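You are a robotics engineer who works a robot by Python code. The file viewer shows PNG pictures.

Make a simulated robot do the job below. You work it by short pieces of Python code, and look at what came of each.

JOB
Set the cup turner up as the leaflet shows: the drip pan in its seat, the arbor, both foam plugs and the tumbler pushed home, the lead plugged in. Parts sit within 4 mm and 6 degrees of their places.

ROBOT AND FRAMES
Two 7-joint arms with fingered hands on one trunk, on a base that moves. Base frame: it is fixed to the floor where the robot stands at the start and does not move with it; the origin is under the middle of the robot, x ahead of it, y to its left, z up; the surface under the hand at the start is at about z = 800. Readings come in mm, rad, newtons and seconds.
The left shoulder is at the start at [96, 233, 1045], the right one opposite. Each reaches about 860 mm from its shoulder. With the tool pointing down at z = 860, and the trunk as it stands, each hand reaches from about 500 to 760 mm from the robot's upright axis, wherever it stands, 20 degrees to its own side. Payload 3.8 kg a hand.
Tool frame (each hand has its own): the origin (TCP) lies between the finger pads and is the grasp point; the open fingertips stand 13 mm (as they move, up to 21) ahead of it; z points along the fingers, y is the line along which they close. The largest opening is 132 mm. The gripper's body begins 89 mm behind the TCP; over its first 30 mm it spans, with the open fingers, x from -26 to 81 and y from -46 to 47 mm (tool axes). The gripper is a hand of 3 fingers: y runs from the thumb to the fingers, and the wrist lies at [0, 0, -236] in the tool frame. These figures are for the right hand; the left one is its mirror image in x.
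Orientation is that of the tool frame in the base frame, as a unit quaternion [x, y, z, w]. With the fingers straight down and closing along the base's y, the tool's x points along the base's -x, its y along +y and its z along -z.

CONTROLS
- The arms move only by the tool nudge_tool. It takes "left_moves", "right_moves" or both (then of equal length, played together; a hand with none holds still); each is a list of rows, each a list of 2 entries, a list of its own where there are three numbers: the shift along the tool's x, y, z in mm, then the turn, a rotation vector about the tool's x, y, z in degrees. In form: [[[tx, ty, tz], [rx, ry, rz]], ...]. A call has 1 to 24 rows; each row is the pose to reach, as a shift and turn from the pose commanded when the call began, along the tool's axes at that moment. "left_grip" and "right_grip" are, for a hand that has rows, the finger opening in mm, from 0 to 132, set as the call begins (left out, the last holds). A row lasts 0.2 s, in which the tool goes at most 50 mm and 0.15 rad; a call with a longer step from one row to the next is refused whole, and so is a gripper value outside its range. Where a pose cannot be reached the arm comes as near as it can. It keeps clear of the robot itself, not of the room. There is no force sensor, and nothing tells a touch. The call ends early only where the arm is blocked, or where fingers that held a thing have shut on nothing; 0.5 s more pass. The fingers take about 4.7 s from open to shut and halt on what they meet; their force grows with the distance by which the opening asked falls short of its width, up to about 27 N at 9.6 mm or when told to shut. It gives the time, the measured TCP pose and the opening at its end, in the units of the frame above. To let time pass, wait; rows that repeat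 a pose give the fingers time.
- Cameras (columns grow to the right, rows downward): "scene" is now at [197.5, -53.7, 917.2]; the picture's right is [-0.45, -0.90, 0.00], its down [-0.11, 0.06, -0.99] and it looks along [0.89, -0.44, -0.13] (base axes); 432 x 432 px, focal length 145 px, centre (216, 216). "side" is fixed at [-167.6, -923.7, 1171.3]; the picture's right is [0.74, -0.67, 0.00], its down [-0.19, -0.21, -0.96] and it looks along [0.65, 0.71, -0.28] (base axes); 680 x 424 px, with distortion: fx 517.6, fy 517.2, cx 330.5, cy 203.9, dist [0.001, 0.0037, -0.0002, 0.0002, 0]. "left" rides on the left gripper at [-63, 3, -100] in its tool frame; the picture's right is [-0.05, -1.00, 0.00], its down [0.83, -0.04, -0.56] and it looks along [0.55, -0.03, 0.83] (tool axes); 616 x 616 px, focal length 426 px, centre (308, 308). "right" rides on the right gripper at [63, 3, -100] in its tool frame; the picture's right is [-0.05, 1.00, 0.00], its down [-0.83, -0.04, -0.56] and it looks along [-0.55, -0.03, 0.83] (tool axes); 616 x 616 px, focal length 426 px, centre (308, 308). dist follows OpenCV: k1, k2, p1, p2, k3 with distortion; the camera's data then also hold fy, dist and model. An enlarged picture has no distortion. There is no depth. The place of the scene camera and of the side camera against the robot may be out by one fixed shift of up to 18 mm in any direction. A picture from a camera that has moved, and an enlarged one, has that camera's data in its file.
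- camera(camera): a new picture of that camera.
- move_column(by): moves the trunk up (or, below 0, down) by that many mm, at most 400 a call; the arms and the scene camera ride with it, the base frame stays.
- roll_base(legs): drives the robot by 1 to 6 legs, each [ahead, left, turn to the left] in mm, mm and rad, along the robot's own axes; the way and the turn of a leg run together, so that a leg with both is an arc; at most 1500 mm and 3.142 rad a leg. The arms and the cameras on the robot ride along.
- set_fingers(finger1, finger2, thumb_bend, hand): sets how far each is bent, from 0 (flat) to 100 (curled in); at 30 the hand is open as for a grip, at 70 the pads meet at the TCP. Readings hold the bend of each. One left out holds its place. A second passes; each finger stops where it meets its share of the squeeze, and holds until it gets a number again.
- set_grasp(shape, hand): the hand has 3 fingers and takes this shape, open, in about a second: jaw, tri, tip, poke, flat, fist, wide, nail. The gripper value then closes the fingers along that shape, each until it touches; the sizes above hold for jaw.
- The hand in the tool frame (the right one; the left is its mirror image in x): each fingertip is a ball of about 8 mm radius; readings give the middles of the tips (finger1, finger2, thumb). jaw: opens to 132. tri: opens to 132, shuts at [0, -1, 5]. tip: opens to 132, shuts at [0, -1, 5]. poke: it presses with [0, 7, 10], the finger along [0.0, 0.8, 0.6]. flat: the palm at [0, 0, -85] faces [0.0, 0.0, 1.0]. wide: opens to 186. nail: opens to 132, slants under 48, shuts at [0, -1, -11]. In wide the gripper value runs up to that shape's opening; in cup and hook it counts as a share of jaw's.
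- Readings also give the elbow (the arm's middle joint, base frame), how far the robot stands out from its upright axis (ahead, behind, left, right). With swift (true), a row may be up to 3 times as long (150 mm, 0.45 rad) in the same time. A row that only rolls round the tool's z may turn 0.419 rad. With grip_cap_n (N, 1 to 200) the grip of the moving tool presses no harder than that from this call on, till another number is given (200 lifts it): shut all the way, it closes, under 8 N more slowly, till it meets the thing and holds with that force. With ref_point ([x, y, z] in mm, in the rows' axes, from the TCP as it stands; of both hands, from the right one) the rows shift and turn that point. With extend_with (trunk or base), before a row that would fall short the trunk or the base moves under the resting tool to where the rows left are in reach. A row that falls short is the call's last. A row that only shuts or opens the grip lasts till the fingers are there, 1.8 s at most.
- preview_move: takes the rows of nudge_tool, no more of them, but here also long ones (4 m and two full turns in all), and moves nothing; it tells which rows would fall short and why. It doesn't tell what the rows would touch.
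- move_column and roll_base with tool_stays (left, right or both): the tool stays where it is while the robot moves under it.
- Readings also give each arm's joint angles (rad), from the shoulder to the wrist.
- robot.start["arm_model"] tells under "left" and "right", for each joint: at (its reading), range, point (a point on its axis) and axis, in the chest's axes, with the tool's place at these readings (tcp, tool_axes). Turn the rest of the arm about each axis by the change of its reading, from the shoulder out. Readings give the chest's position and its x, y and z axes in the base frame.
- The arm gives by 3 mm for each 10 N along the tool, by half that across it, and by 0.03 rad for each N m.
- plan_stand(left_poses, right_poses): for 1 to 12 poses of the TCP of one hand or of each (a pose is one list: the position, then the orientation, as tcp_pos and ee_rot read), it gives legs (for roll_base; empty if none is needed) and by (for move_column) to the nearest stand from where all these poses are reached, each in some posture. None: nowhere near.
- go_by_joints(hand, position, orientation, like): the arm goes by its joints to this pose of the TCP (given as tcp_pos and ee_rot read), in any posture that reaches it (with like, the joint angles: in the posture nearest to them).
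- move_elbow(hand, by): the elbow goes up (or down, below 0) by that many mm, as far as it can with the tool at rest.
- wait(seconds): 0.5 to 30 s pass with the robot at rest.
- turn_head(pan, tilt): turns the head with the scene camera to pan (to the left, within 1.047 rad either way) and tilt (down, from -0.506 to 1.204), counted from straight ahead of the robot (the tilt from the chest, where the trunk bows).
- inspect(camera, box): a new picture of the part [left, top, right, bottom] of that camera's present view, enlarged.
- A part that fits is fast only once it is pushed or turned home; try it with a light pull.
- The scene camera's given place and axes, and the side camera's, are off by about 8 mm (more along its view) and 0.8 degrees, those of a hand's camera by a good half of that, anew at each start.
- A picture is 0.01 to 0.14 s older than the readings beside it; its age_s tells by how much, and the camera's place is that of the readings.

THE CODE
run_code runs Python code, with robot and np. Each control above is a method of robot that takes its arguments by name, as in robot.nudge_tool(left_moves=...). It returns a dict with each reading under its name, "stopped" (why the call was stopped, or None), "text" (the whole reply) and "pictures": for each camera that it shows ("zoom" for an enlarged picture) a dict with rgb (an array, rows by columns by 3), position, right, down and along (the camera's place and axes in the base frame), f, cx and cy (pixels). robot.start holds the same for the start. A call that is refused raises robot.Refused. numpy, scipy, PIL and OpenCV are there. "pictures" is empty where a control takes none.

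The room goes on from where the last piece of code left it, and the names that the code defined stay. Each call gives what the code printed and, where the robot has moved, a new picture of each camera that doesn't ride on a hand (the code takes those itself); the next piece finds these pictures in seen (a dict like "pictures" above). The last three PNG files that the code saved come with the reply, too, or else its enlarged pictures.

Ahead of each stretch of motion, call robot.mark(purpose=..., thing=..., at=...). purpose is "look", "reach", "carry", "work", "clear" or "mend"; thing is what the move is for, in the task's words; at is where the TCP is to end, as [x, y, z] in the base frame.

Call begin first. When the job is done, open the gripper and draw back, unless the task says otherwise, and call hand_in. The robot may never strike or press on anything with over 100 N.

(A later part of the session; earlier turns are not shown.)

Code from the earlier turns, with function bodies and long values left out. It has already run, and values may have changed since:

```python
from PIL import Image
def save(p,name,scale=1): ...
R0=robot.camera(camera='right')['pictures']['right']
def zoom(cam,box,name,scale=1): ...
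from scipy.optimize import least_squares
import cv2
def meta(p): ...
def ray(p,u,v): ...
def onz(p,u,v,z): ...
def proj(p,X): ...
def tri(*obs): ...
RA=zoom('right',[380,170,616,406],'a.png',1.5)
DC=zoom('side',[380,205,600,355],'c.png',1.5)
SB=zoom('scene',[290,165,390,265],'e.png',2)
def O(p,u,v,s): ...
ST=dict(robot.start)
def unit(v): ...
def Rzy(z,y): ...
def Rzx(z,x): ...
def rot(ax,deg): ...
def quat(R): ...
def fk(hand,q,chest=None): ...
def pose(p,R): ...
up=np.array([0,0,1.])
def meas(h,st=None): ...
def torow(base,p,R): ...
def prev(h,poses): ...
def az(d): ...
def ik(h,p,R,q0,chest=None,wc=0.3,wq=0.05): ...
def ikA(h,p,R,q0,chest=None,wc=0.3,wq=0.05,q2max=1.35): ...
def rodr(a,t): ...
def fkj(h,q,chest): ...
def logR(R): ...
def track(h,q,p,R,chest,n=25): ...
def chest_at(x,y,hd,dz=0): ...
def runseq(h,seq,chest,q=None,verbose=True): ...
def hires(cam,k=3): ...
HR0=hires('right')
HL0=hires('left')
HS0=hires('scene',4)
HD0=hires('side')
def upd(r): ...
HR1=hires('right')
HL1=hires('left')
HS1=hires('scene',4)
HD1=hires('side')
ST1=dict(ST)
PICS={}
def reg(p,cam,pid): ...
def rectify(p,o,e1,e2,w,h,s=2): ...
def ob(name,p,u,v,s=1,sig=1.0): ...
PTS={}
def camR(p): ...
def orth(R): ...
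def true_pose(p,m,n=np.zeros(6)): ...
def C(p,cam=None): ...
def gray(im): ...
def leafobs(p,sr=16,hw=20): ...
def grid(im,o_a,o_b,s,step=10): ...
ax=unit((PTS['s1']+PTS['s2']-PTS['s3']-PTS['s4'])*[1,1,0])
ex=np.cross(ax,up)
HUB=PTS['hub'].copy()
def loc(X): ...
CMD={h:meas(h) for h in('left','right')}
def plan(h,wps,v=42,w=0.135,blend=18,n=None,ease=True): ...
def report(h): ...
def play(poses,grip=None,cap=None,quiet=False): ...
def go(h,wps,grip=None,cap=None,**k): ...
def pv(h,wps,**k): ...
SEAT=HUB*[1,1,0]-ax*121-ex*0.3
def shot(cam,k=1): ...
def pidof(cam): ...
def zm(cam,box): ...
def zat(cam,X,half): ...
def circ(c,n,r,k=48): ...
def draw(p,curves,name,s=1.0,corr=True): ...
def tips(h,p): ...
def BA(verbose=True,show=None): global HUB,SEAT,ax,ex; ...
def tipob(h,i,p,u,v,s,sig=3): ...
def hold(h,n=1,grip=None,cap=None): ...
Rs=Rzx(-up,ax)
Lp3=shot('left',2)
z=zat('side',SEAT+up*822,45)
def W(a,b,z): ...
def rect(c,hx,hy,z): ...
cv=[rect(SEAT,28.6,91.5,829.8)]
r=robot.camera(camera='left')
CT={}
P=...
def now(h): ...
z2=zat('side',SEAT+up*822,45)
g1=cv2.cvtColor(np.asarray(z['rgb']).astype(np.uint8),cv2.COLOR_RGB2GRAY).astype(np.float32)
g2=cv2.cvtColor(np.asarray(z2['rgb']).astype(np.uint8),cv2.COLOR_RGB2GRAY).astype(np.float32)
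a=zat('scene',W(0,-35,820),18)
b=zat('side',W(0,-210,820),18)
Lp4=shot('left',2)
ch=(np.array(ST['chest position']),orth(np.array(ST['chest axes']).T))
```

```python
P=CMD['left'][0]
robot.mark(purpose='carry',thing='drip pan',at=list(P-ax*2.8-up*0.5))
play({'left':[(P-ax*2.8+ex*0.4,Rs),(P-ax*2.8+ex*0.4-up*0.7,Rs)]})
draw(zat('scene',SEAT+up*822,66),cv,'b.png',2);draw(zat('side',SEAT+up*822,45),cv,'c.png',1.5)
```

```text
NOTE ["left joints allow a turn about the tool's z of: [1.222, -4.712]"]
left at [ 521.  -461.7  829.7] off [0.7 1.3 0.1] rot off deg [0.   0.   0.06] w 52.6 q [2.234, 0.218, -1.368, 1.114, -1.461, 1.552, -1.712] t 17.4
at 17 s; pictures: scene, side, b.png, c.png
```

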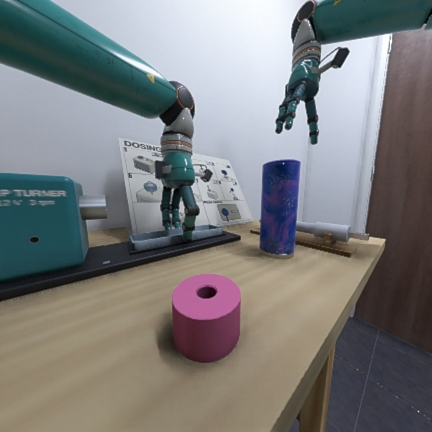

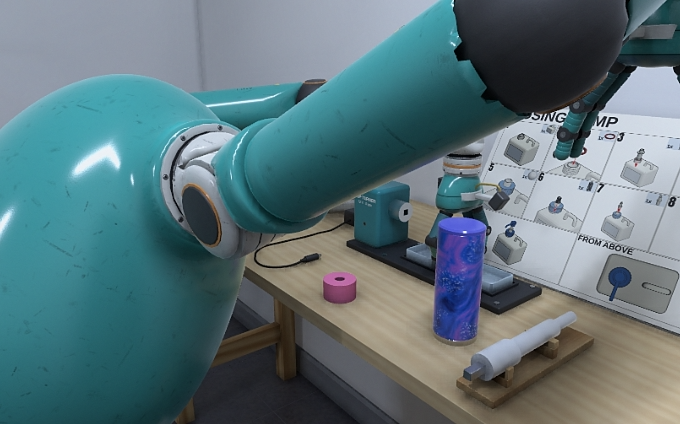

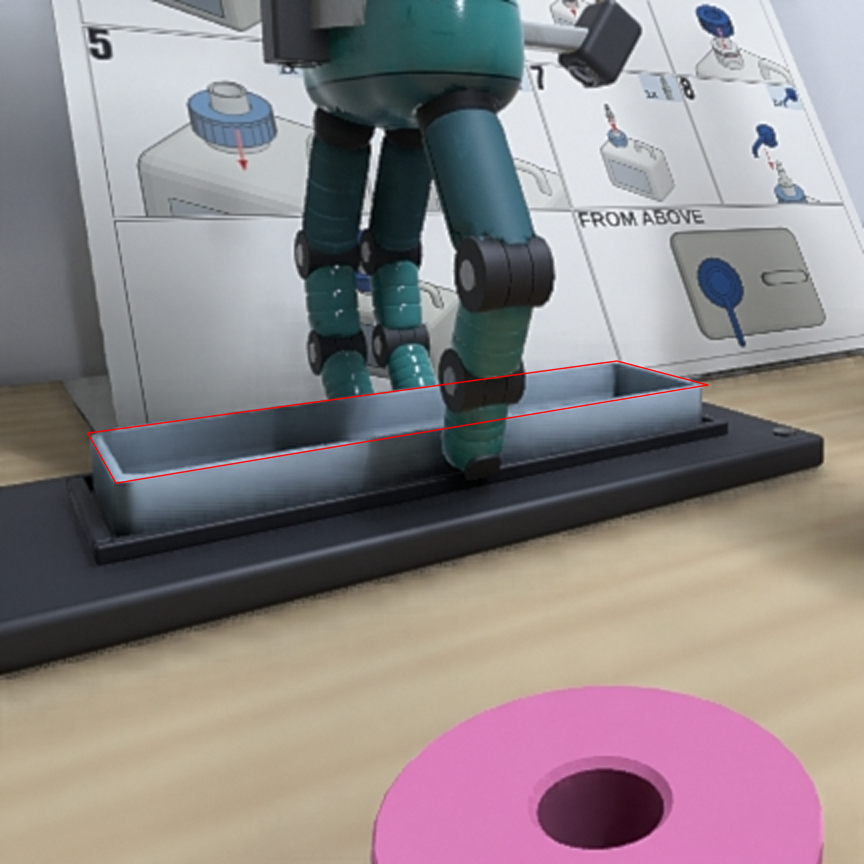

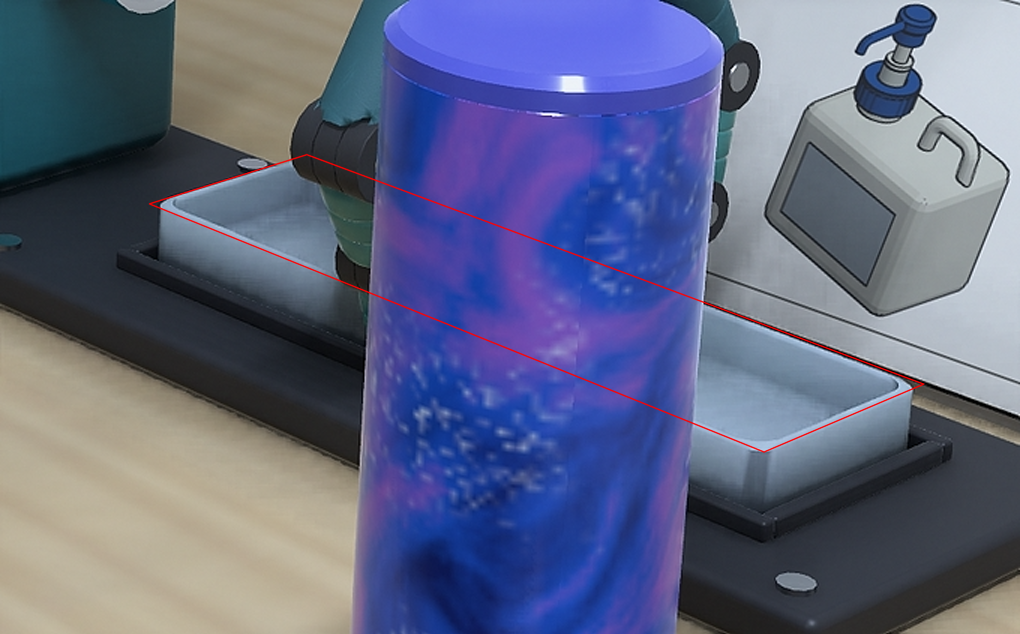

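```python
SA2=zm('scene',[290,195,375,280]);save(SA2,'b.png',2)
RA2=zm('right',[300,0,520,220]);save(RA2,'a.png',1.5)
DA2=zm('side',[440,295,610,410]);save(DA2,'c.png',1.5)
```

```text
at 17 s; pictures: b.png, a.png, c.png
```

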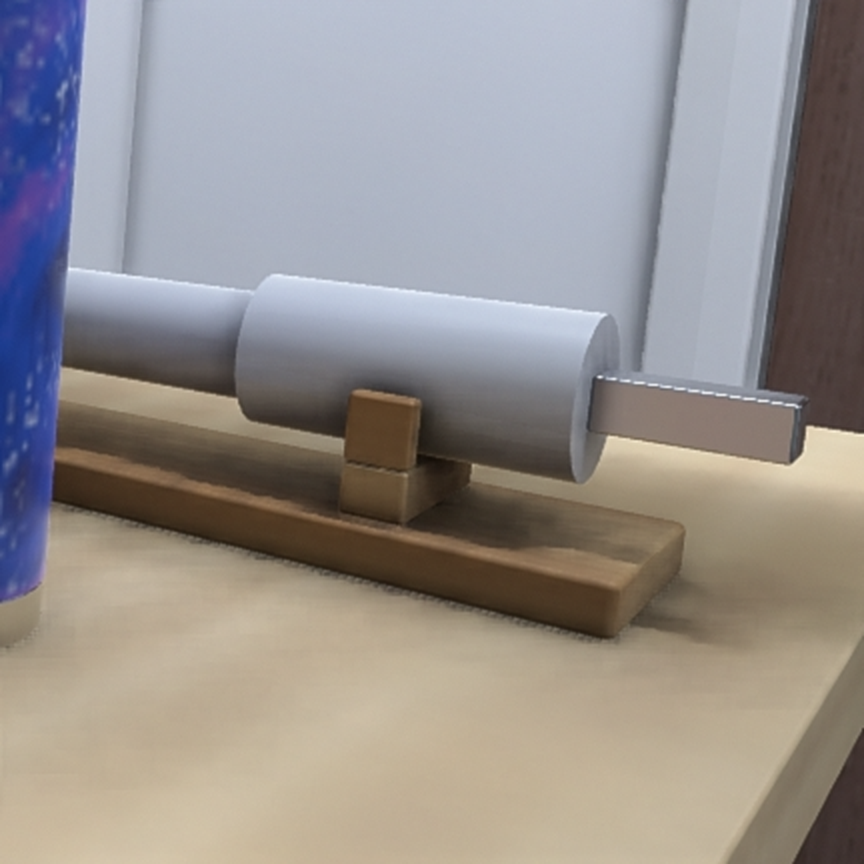

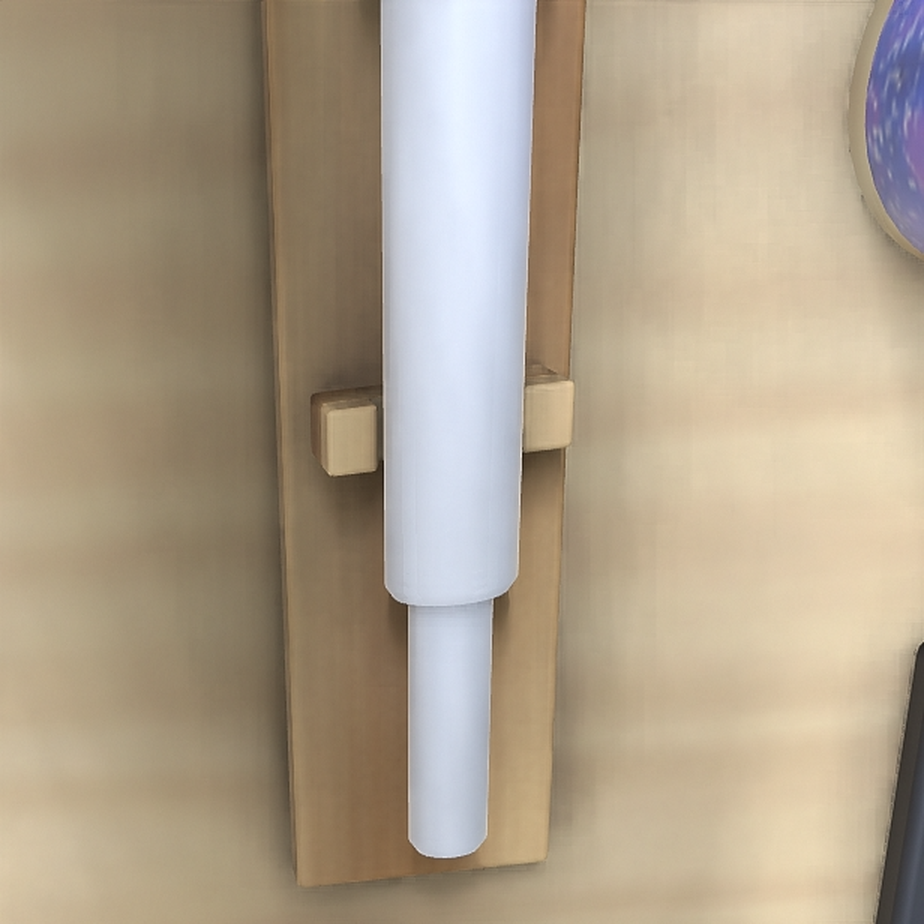

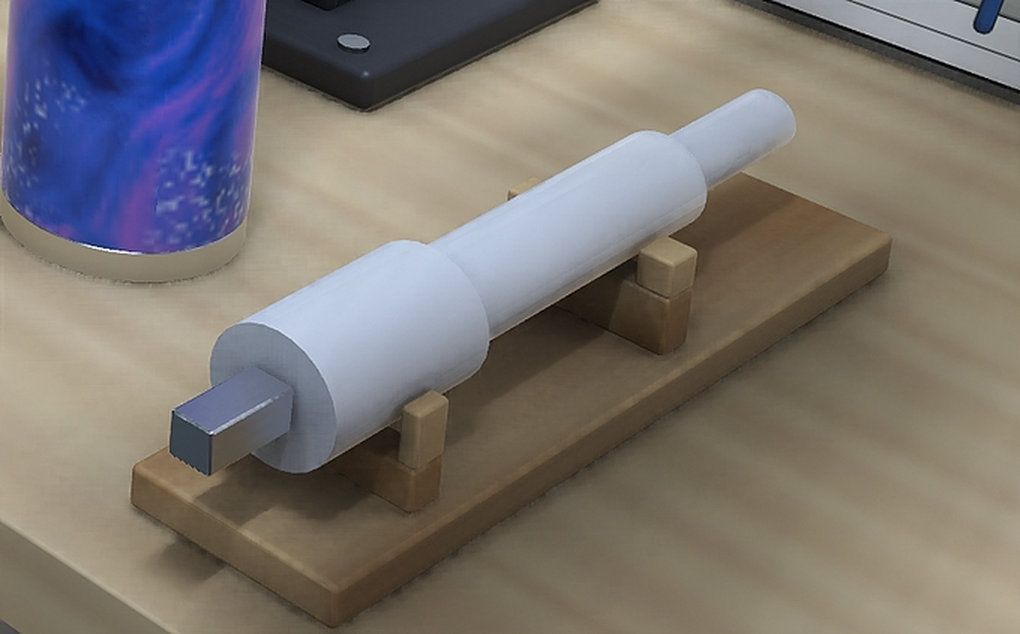

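```python
from scipy.ndimage import map_coordinates
for p_,k in((SA2,'S1'),(RA2,'R1')):
    for a in('position','right','down','along'): p_[a]=PICS[k][a]
    p_['pid']=k
A0=tri(O(C(SA2),799,429,2),O(C(DA2),191,442,1.5));A1=tri(O(C(SA2),595,398,2),O(C(DA2),272,398,1.5));A2=tri(O(C(RA2),448,840,1.5),O(C(DA2),775,112,1.5),O(C(SB),172,421,2));print(A0,A1,A2)
def sil(o,c,d,s0,s1,r,k=12):
    v=o-c;v=v-d*(v@d);D=np.linalg.norm(v);v/=D;w=np.cross(d,v);ca=r/D;sa=np.sqrt(max(1-ca*ca,0));s=np.linspace(s0,s1,k)
    return [c+np.outer(s,d)+r*(ca*v+sg*sa*w) for sg in(1,-1)]
def arc(o,c,d,r,a0=-70,a1=70,k=12):
    v=o-c;v=unit(v-d*(v@d));w=np.cross(d,v);t=np.radians(np.linspace(a0,a1,k));return c+r*(np.outer(np.cos(t),v)+np.outer(np.sin(t),w))
def edgefit(model,x0,pics,srs=(3,1.5,0.8,0.6),prior=None,thr=2.0):
    x=np.array(x0,float);qs=[C(p) for p in pics];ims=[cv2.GaussianBlur(np.asarray(p['rgb']).astype(np.float32),(0,0),0.9) for p in pics]
    for sr in srs:
        data=[]
        for q,im in zip(qs,ims):
            cs=model(x,q)
            if not cs: data.append(None);continue
            X=np.vstack(cs);uv=proj(q,X);t=np.vstack([np.gradient(proj(q,c),axis=0) for c in cs]);t/=np.linalg.norm(t,axis=1,keepdims=True)+1e-9;n=t[:,::-1]*[1,-1]
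            sc=q['f']/((X-q['position'])@q['along']);k=np.linspace(-1,1,41);rg=np.maximum(sr*sc,2.0);S=uv[:,None]+n[:,None]*(k[None]*rg[:,None])[...,None]
            f=lambda S:np.stack([map_coordinates(im[...,c],[S[...,1]-.5,S[...,0]-.5],order=1,mode='nearest') for c in range(3)],-1)
            g=np.linalg.norm(sum(f(S+n[:,None]*.5+t[:,None]*j)-f(S-n[:,None]*.5+t[:,None]*j) for j in(-2,0,2))/3,axis=-1)
            j=(g*(1-0.3*k**2)).argmax(1);ii=np.arange(len(j));H,W_=im.shape[:2]
            ok=(g[ii,j]>thr)&(j>0)&(j<40)&(uv[:,0]>3)&(uv[:,1]>3)&(uv[:,0]<W_-3)&(uv[:,1]<H-3)&(sc>0)
            data.append((S[ii,j],n,sc,ok))
        def res(y):
            r=[(((proj(q,np.vstack(model(y,q)))-d[0])*d[1]).sum(1)/d[2])[d[3]] for q,d in zip(qs,data) if d is not None]
            return np.concatenate(r+[(y-np.array(x0))/(np.array(prior) if prior is not None else 10)*0.15])
        s=least_squares(res,x,loss='cauchy',f_scale=max(sr/4,0.15));x=s.x
    r=res(x)[:-len(x)];print('fit n',len(r),'med',np.median(abs(r)).round(2),'inl',(abs(r)<0.35).mean().round(2));return x
def dirv(a,e): return az(a)*np.cos(np.radians(e))+up*np.sin(np.radians(e))
def m_arb0(x,q):
    c=x[:3];d=dirv(x[3],x[4]);o=q['position'];r1,r2,r3,l1,l2,l3=x[5:]
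    cs=sil(o,c,d,3,l1-3,r1)+sil(o,c,d,l1+15,l2-4,r2)+sil(o,c,d,l2+12,l3-4,r3)
    if q['cam']!='right': cs+=[circ(c,d,r1,24)]
    if q['cam']=='scene': cs+=[arc(o,c+d*l1,d,r1)]
    if q['cam']=='right': cs+=[arc(o,c+d*l2,d,r2-2,-40,40),arc(o,c+d*l3,d,r3-2,-40,40)]
    return cs
d=unit(A2[0]-A1[0]);x=np.r_[A1[0],np.degrees(np.arctan2(d[1],d[0])),0,17,13,8,58,150,np.linalg.norm(A2[0]-A1[0])]
x=edgefit(m_arb0,x,[SA2,RA2,DA2],srs=(6,3,1.5,.8));print(x);XA=x
draw(SA2,m_arb0(x,C(SA2)),'b.png',2);draw(RA2,m_arb0(x,C(RA2)),'a.png',1.2);draw(DA2,m_arb0(x,C(DA2)),'c.png',1.5)
```

```text
(array([ 255.387, -661.299,  834.527]), [0.0, 0.0]) (array([ 279.958, -663.652,  834.36 ]), [0.2, 0.2]) (array([ 464.723, -681.027,  834.905]), [1.4, 0.9, 0.9])
fit n 214 med 0.08 inl 0.84
[ 279.958 -663.652  834.148   -5.594    0.489   15.044   10.965    7.031
   52.447  154.863  185.447]
at 17 s; pictures: b.png, a.png, c.png
```

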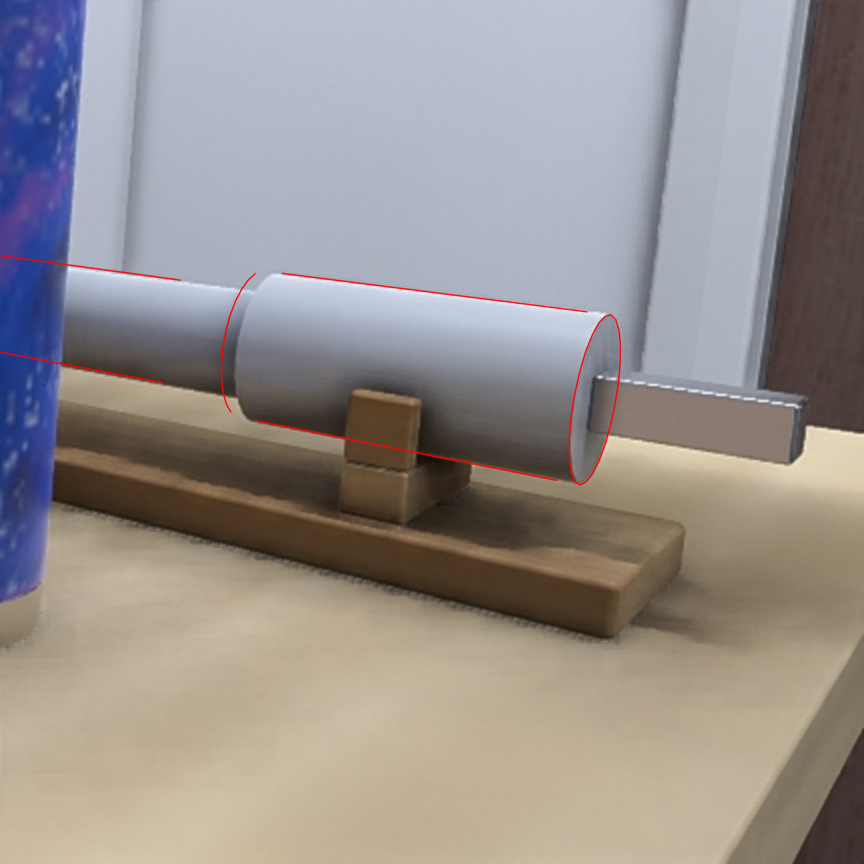

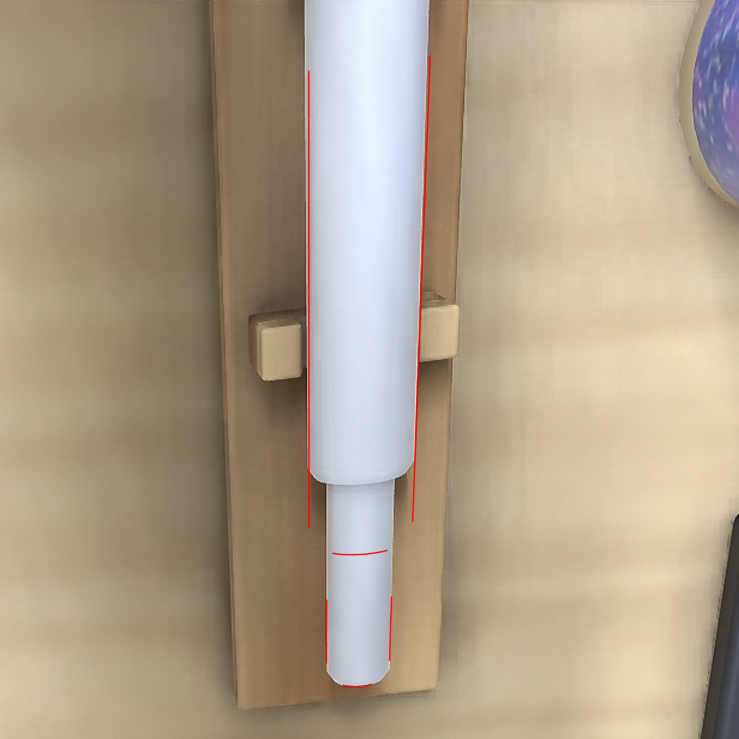

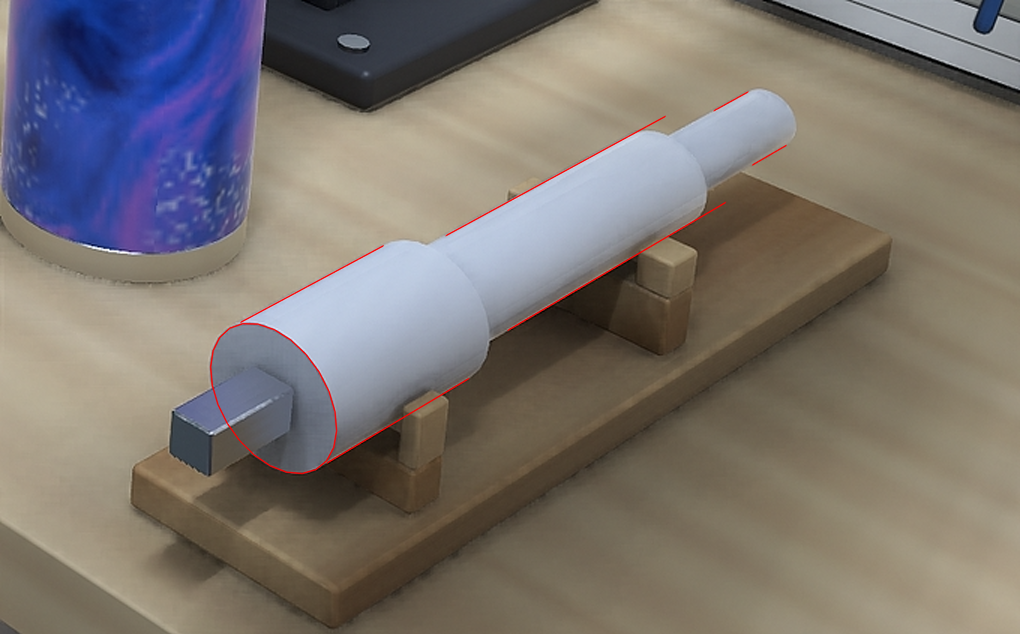

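```python
def m_ring(x,q):
    c=np.array([x[0],x[1],x[2]]);o=q['position']
    cs=[circ(c,up,x[4],24)]+sil(o,c,up,-3,-(x[2]-800)+3,x[3],8)+[arc(o,c,up,x[3]-.7,110,250),arc(o,c*[1,1,0]+up*x[5],up,x[3]-.3)]
    return cs
XP=edgefit(m_ring,[*PTS['pink'],25,8,800],[HS1,HL1,HD1,SB]);print('pink',XP)
XY=edgefit(m_ring,[*PTS['yel'],27,12,800],[HL0,HD0]);print('yel',XY)
def m_tum(x,q):
    c=np.array([x[0],x[1],800]);o=q['position']
    return sil(o,c,up,10,60,x[3])+sil(o,c,up,100,150,x[4])+([arc(o,c+up*(x[2]-800),up,x[4]-2.5,110,250)] if q['cam']!='scene' else [])
t0=tri(O(C(DC),392,80,1.5),(C(R0),43,94));print(t0)
XT=edgefit(m_tum,[*t0[0],30,30],[HS1,DC,HR0,SB],srs=(6,3,1.5,.8));print('tum',XT)
def m_hub(x,q):
    c=x[:3];o=q['position'];cs=sil(o,c,ax,2,22,x[3])
    if q['cam'] in('side','right'):
        cs+=[circ(c,ax,x[3],24)]
        R=rot(ax,x[5]);a=R@ex*x[4];b=R@up*x[4];s=np.linspace(-.7,.7,6)[:,None]
        cs+=[c+a+s*b,c-a+s*b,c+b+s*a,c-b+s*a]
    else: cs+=[arc(o,c,ax,x[3])]
    return cs
DH=zat('side',HUB,18)
XH=edgefit(m_hub,[*HUB,17,5.4,0],[DH,RA,HS1,HL1]);print('hub',XH)
draw(DH,m_hub(XH,C(DH)),'a.png',1.2)
im=draw(HD1,m_ring(XP,C(HD1))+m_tum(XT,C(HD1)),None);Image.fromarray(im[600:1080,900:1550]).save('b.png')
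z=zat('scene',meas('left')[0]+up*130,75);a=np.asarray(z['rgb']).astype(np.uint8);z=zat('side',meas('left')[0]+up*170,70);b=np.asarray(z['rgb']).astype(np.uint8)
Image.fromarray(np.hstack([a[:420],b[:420]])).save('c.png')
```

```text
fit n 241 med 0.12 inl 0.83
pink [ 330.635 -384.006  829.951   25.411    7.355  799.82 ]
fit n 130 med 0.21 inl 0.78
yel [436.198  69.438 829.859  25.453  11.151 799.823]
(array([ 363.17 , -571.449,  956.422]), [1.1, 1.1])
fit n 204 med 0.13 inl 0.86
tum [ 365.504 -571.08   956.625   29.153   29.1  ]
fit n 216 med 0.06 inl 0.97
hub [ 531.772 -344.86   885.256   17.988    5.398   -0.085]
at 17 s; pictures: a.png, b.png, c.png
```

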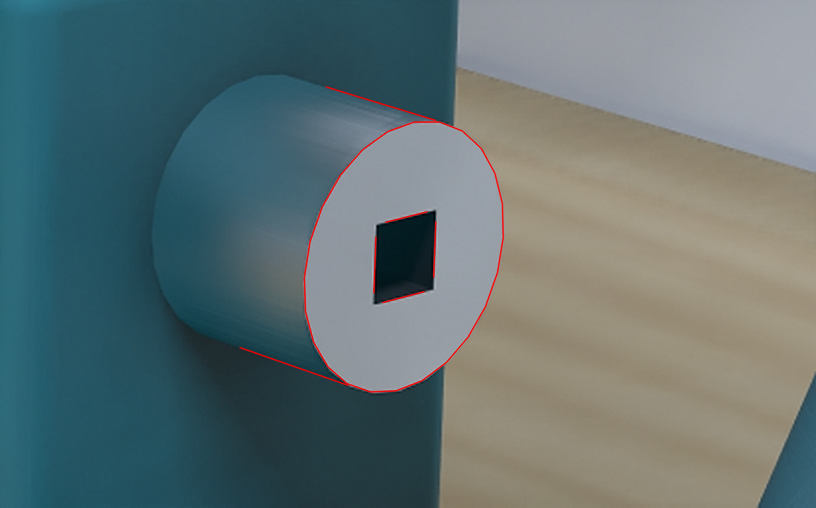

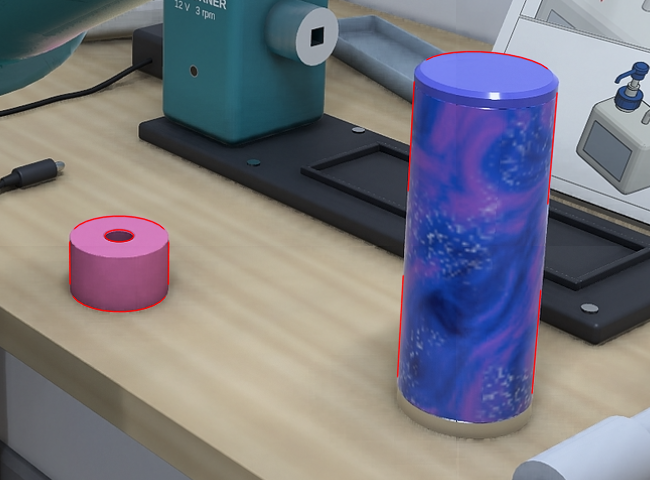

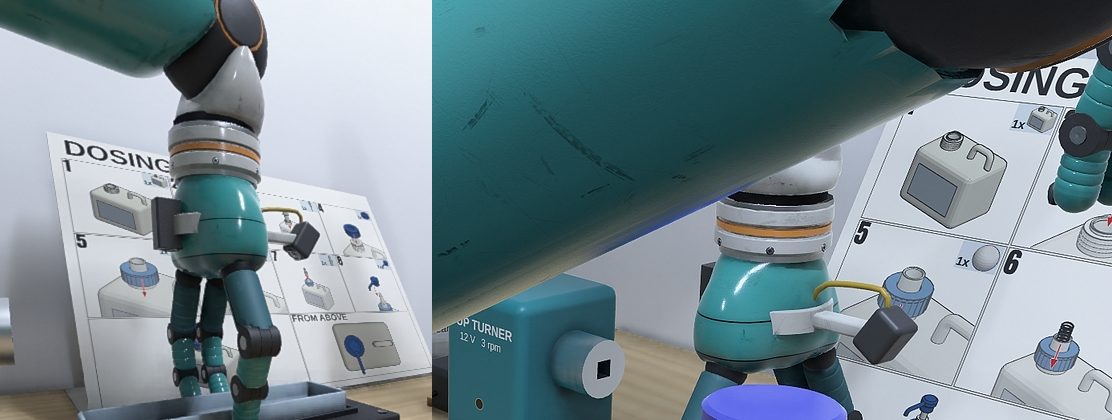

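```python
PTS['hub']=XH[:3].copy();HUB=XH[:3].copy()
q=C(HS0)
for n,(u,v) in dict(a=(105,488),b=(205,490),c=(279,459)).items(): print('resin',onz(q,u*2,v*2,800))
print('resin top',tri((C(HD0),358*3,139*3),(q,222*2,345*2)))
def Rleft(a,th):  # left hand, pointing along azimuth a, th from straight down, camera on the lower side when th>0
    R=Rzx(-up,az(a));return rot(np.cross(-up,az(a)),th)@R
azx=np.degrees(np.arctan2(ax[1],ax[0]));TH=52
YC=np.array([XY[0],XY[1],815.])
P=CMD['left'][0]
for a in (85,95,105,115):
    Rg=Rleft(a,TH);G=YC-Rg[:,2]*4.5
    print(a,Rg[:,2],prev('left',[(P+up*140,Rs),(np.array([450,-200,980.]),Rleft(a,15)),(G-Rg[:,2]*40+up*40,Rg),(G,Rg),(G+up*100,Rleft(a,35)),(np.array([470,-300,1000.]),Rleft(azx,-10)),(W(0,-215,930),Rleft(azx,TH-90)),(W(0,-215,888),Rleft(azx,TH-90)),(W(0,-60,888),Rleft(azx,TH-90))]).split('\n')[0])
AD=az(-5.35);AS=XA[:3]*[1,1,0]+up*834.5
Ra=Rzx(-up,AD);GA=AS+AD*71+up*3
Rin=Rzx(-up,-ax)
print(prev('right',[(GA+[30,-60,170],Rzx(-up,az(-95))),(GA+up*90,Ra),(GA,Ra),(GA+up*60,Ra),(np.array([480,-690,930.]),Rzx(-up,az(-50))),(W(0,-200,900),Rin),(W(0,-70,888),Rin)]))
```

```text
resin [648.185  64.117 800.   ]
resin [579.182 -27.048 800.   ]
resin [ 700.968 -109.388  800.   ]
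resin top (array([703.279, -50.618, 966.679]), [1.4, 1.4])
85 [ 0.069  0.785 -0.616] every row is in reach
95 [-0.069  0.785 -0.616] every row is in reach
105 [-0.204  0.761 -0.616] every row is in reach
115 [-0.333  0.714 -0.616] every row is in reach
right hand would fall short: row 2, 3, 4, 5, 7 (row 2: joint 2, 7 at its end (1 is at the shoulder); short by 41.0 mm and 1.798 rad; the last pose is in reach with the trunk moved by -150.0 mm; with extend_with the robot looks for a place from which the rows are in reach)
right fingertips at the last pose, as now bent (base frame): [[451.0, -419.0, 884.0], [453.0, -395.0, 884.0], [601.0, -421.0, 885.0]]
at 17 s; pictures: scene, side
```

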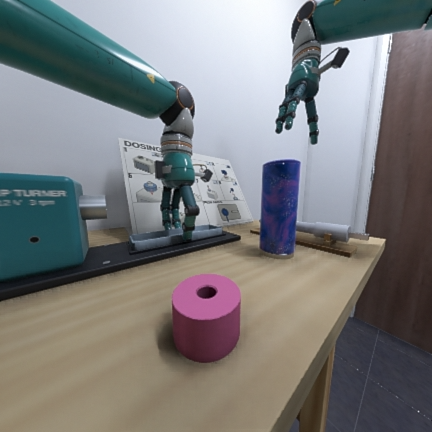

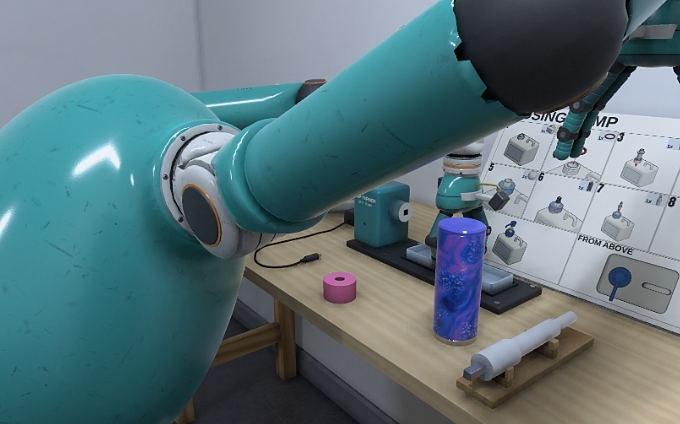

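```python
def rows(h,poses):
    out=[];last=np.zeros(3)
    for p,R in poses:
        t,r=torow(CMD[h],p,R);r=np.array(r);a=np.linalg.norm(r)
        if a>1e-6:
            r2=r*(a-360)/a
            if np.linalg.norm(r2-last)<np.linalg.norm(r-last): r=r2
        last=r;out.append([t,[float(x) for x in r]])
    return out
def prev(h,poses): return robot.preview_move(**{h+'_moves':rows(h,poses)})['text']
def play(poses,grip=None,cap=None,quiet=False):
    n=len(next(iter(poses.values())));i=0;nc=int(np.ceil(n/24));sz=int(np.ceil(n/nc))
    while i<n:
        kw={}
        for h,ps in poses.items():
            kw[h+'_moves']=rows(h,ps[i:i+sz])
            if i==0 and grip and grip.get(h) is not None: kw[h+'_grip']=grip[h]
        if cap and i==0: kw['grip_cap_n']=cap
        r=upd(robot.nudge_tool(**kw))
        for h,ps in poses.items(): CMD[h]=ps[min(i+sz,n)-1]
        extra=[l for l in r['text'].split('\n') if l.split(':')[0] not in robot.start and 'joints allow' not in l]
        if extra: print('NOTE',extra)
        if r['stopped']:
            print('STOPPED',r['stopped'])
            for h in poses: report(h);CMD[h]=meas(h)
            return False
        i+=sz
    if not quiet:
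        for h in poses: report(h)
    return True
P=CMD['left'][0]
robot.mark(purpose='clear',thing='drip pan',at=list(P+up*145))
hold('left',1,grip=72)
Rg=Rleft(92,TH);GY=YC-Rg[:,2]*4.5;PY=GY-Rg[:,2]*45+up*25
robot.mark(purpose='reach',thing='yellow foam plug',at=list(PY))
w=[(P+up*60,Rs),(P+[-15,10,145],Rs),(np.array([440,-200,985.]),Rleft(90,15)),(PY,Rg)]
pv('left',w,blend=25)
go('left',w,blend=25,grip=76)
Ly=shot('left',2);draw(Ly,m_ring(XY,C(Ly)),'a.png',.6)
draw(zat('scene',SEAT+up*822,66),cv,'b.png',1.5)
```

```text
left at [ 521.9 -463.5  829.1] off [ 1.6 -0.5 -0.5] rot off deg [-0.08 -0.08  0.06] w 70.8 q [2.234, 0.218, -1.368, 1.114, -1.463, 1.55, -1.71] t 18.6
17 rows every row is in reach
left at [437.   31.7 869.2] off [-0.6  1.2 -1.3] rot off deg [-0.06 -0.09 -0.15] w 75.4 q [2.557, 1.066, -2.124, 2.36, -1.286, 1.815, -1.365] t 22.5
at 22 s; pictures: scene, side, a.png, b.png
```

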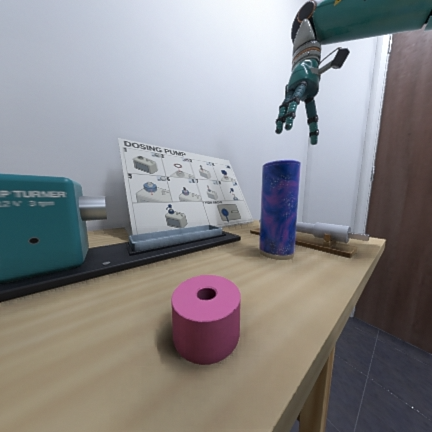

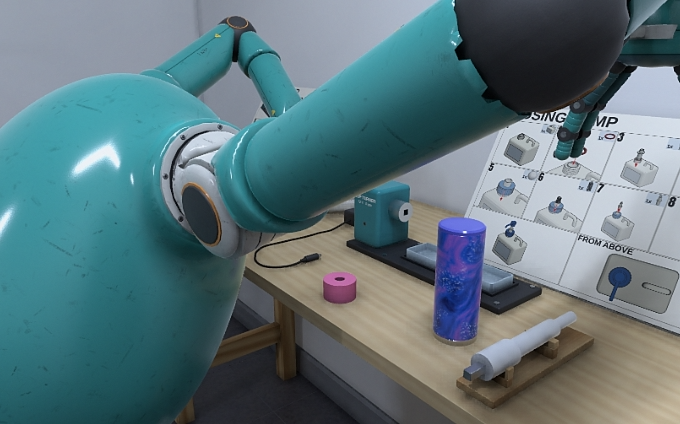

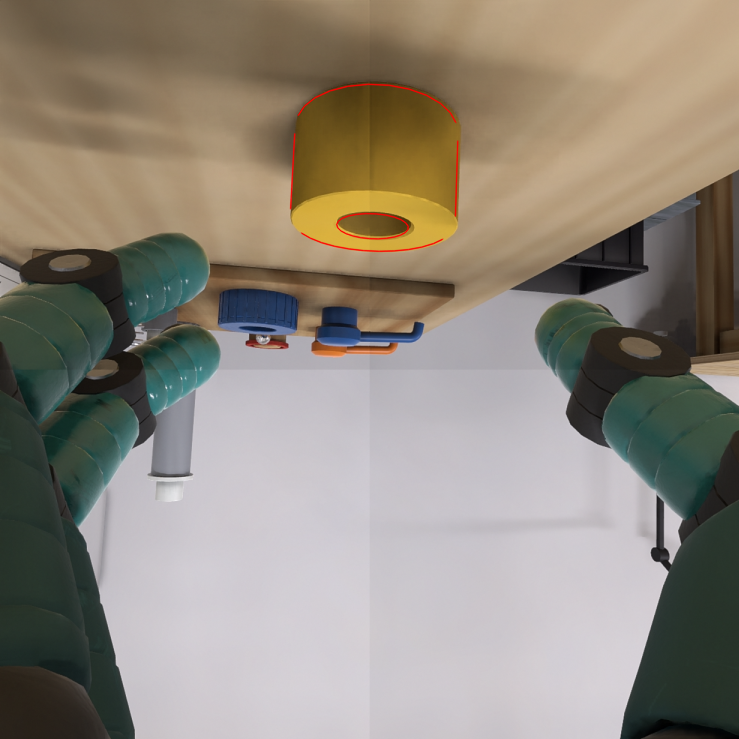

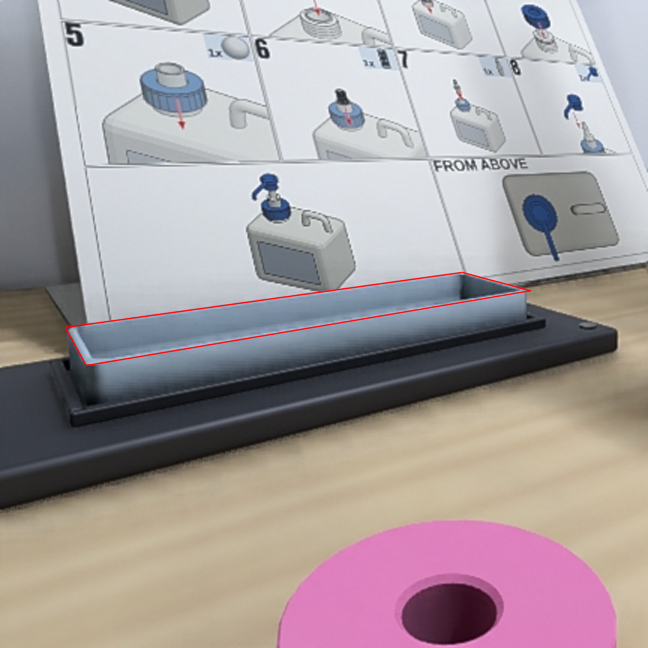

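```python
def arbseq(flip=False,dz=0):
    o=180 if flip else 0
    Ra_=Rzx(-up,az(-5.35+o));Ri=Rzx(-up,az(azx+180+o))
    s=[] if flip else [(GA+[30,-60,170],Rzx(-up,az(-95)))]
    s+=[(GA+up*90,Ra_),(GA,Ra_),(GA+up*60,Ra_),(np.array([480,-690,930.]),Rzx(-up,az(-50+o))),(W(0,-200,900),Ri),(W(0,-110,888),Ri),(W(0,-66,888),Ri)]
    return [(p-up*dz,R) for p,R in s]
for dz in (0,-50,50):
    print(dz,prev('right',arbseq(False,dz)).split('\n')[0])
    print(dz,prev('right',arbseq(True,dz)).split('\n')[0])
def chest(): return (np.array(ST['chest position']),orth(np.array(ST['chest axes']).T))
q=np.array(ST['right_joint angles'])
runseq('right',[(str(i),p,R) for i,(p,R) in enumerate(arbseq())],chest(),q)
```

```text
0 every row is in reach
0 right hand would fall short: row 5, 6, 7 (row 5: joint 2, 7 at its end (1 is at the shoulder); short by 86.0 mm and 0.454 rad; another posture of the arm reaches the last pose; with extend_with the robot looks for a place from which the rows are in reach)
-50 every row is in reach
-50 right hand would fall short: row 5, 6, 7 (row 5: joint 2, 7 at its end (1 is at the shoulder); short by 84.0 mm and 0.436 rad; another posture of the arm reaches the last pose; with extend_with the robot looks for a place from which the rows are in reach)
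50 every row is in reach
50 right hand would fall short: row 5, 6, 7 (row 5: joint 2, 7 at its end (1 is at the shoulder); short by 89.0 mm and 0.471 rad; another posture of the arm reaches the last pose; with extend_with the robot looks for a place from which the rows are in reach)
   right 0 [ 1.12  2.22 -0.38  1.82 -0.97  1.67  0.24] err 0.0 marg 0.07 elb [  86. -750. 1198.] wr [ 381. -730. 1244.]
   right 1 [ 1.39  2.24 -0.71  2.22 -1.04  1.45 -1.1 ] err 0.0 marg 0.3 elb [  65. -756. 1184.] wr [ 351. -670. 1164.]
   right 2 [ 1.28  2.18 -0.88  2.31 -1.25  1.21 -1.04] err 0.0 marg 0.2 elb [  84. -765. 1171.] wr [ 351. -670. 1074.]
   right 3 [ 1.36  2.23 -0.78  2.26 -1.1   1.37 -1.09] err 0.0 marg 0.2 elb [  69. -758. 1181.] wr [ 351. -670. 1134.]
   right 4 [ 1.6   1.68 -0.74  1.77 -1.35  1.81 -0.27] err 0.0 marg 0.2 elb [ 207. -784. 1089.] wr [ 480. -690. 1166.]
   right 5 [ 2.06  1.42 -1.25  1.91 -1.33  1.64  0.92] err 0.0 marg 0.2 elb [ 292. -743. 1109.] wr [ 514. -544. 1136.]
   right 6 [ 2.21  1.21 -1.42  1.91 -1.31  1.54  1.13] err 0.0 marg 0.37 elb [ 345. -696. 1125.] wr [ 522. -454. 1124.]
   right 7 [ 2.26  1.1  -1.45  1.88 -1.3   1.52  1.21] err 0.0 marg 0.47 elb [ 370. -666. 1132.] wr [ 526. -411. 1124.]
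at 22 s; pictures: scene, side
```

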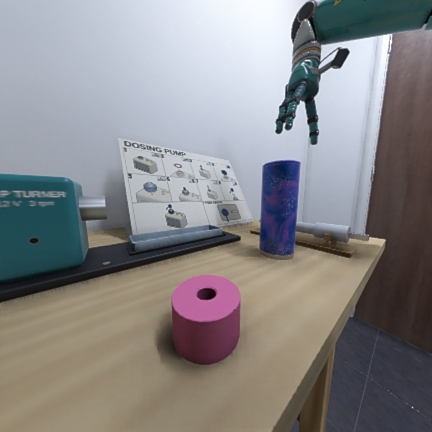

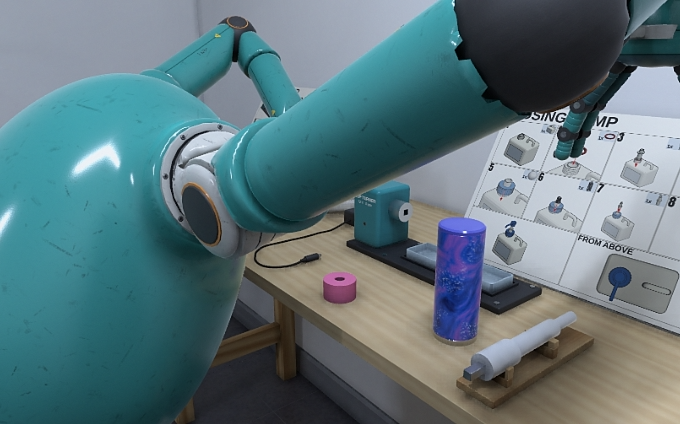

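```python
GA=AS+AD*71+up*4
robot.mark(purpose='reach',thing='arbor',at=list(GA))
w=[(GA+[25,-45,165],Rzx(-up,az(-95))),(GA+[0,-6,85],Ra),(GA+up*55,Ra)]
pv('right',w,w=0.143)
go('right',w,w=0.143,grip=44)
Ra1=shot('right',2)
def arb_curves(c,d,o,rollx=None):
    cs=sil(o,c,d,0,49,15)+sil(o,c,d,50,136,11)+sil(o,c,d,138,183,7)+[circ(c,d,15)]
    return cs
draw(Ra1,arb_curves(AS,AD,C(Ra1)['position'])+tips('right',Ra1),'a.png',.75)
z=zat('side',GA+up*40,70);draw(z,tips('right',z),'b.png',1.5)
```

```text
24 rows every row is in reach
right at [ 350.6 -669.1  895.2] off [-0.   1.2  1.7] rot off deg [-0.22  0.13 -0.04] w 43.4 q [1.408, 2.208, -0.819, 2.265, -1.124, 1.382, -1.068] t 27.8
at 28 s; pictures: scene, side, a.png, b.png
```

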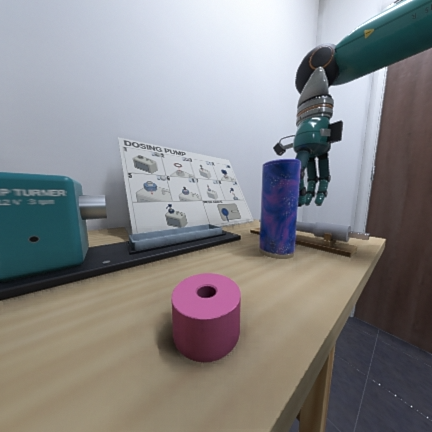

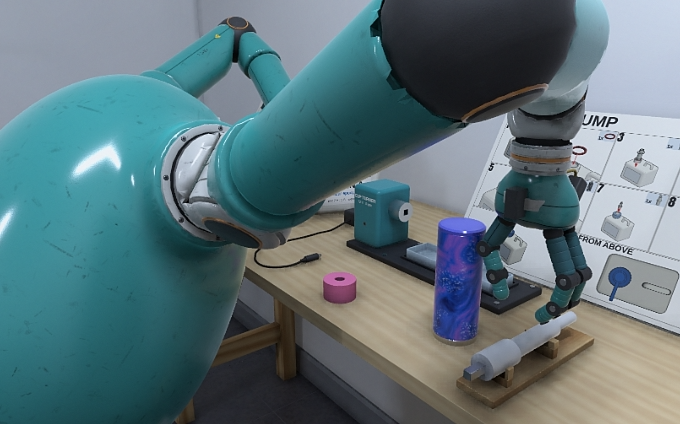

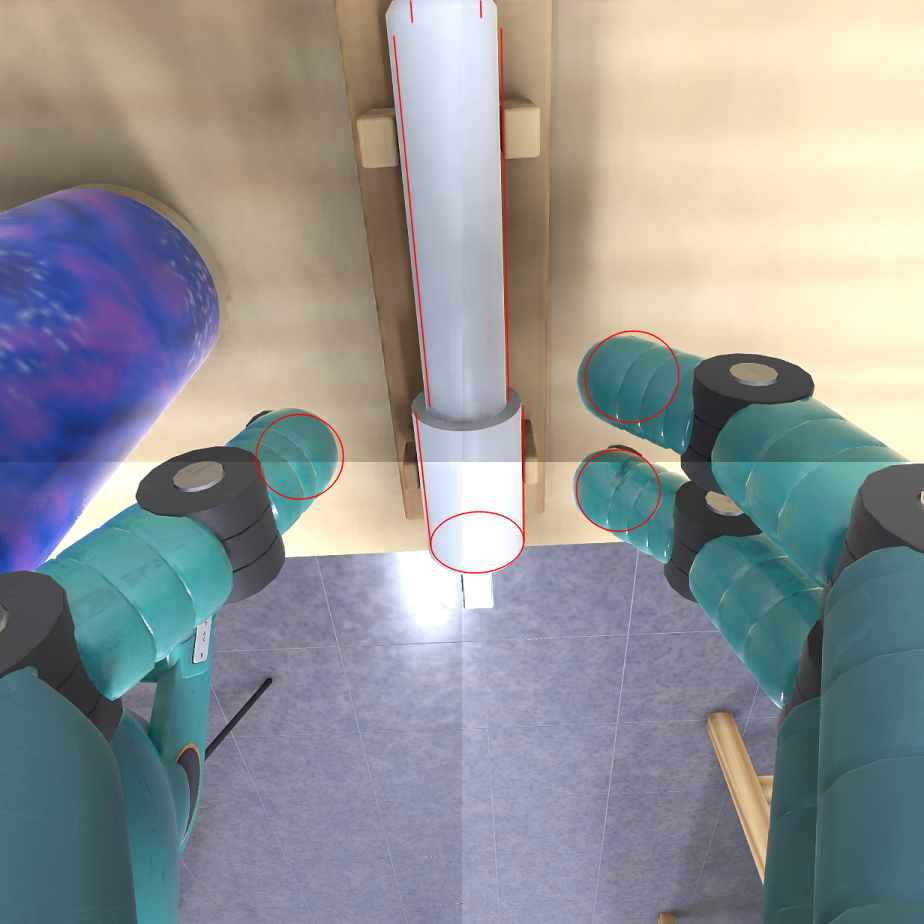

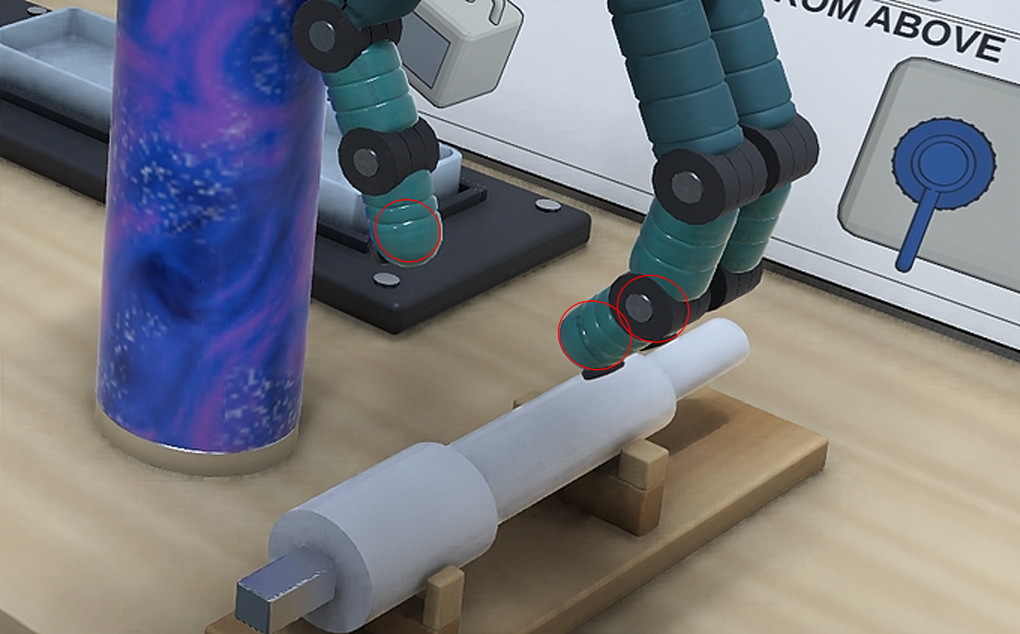

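```python
print(ST['right_fingertips'])
for i,(u,v) in enumerate([(624,380),(614,490),(296,451)]): tipob('right',i,Ra1,u,v,.75)
tipob('right',2,z,406,234,1.5);tipob('right',1,z,593,334,1.5)
GA=AS+AD*71+up*3
robot.mark(purpose='reach',thing='arbor',at=list(GA))
go('right',[(GA,Ra)],grip=36,v=26)
hold('right',1,grip=0,cap=200)
print(ST['right_fingertips'],ST['right_bend'])
Ra2=shot('right',2);draw(Ra2,arb_curves(AS,AD,C(Ra2)['position']),'a.png',.6)
z=zat('side',GA-AD*15,55);draw(z,arb_curves(AS,AD,C(z)['position']),'b.png',1.5)
```

```text
[[12.3, 30.9, 5.4], [-12.0, 30.3, 4.9], [-0.3, -30.3, 4.2]]
right at [ 352.  -670.3  837.2] off [ 1.4 -0.  -0.3] rot off deg [-0.22  0.13 -0.15] w 35.2 q [1.316, 2.166, -0.915, 2.313, -1.26, 1.22, -1.028] t 29.1
right at [ 351.9 -670.4  837.3] off [ 1.3 -0.1 -0.2] rot off deg [-0.22  0.13 -0.15] w 18.7 q [1.316, 2.168, -0.915, 2.313, -1.26, 1.22, -1.028] t 30.4
[[12.6, 15.2, 5.1], [-11.5, 16.8, 5.7], [-0.1, -15.5, 3.5]] [66.0, 66.0, 64.0]
at 30 s; pictures: scene, side, a.png, b.png
```

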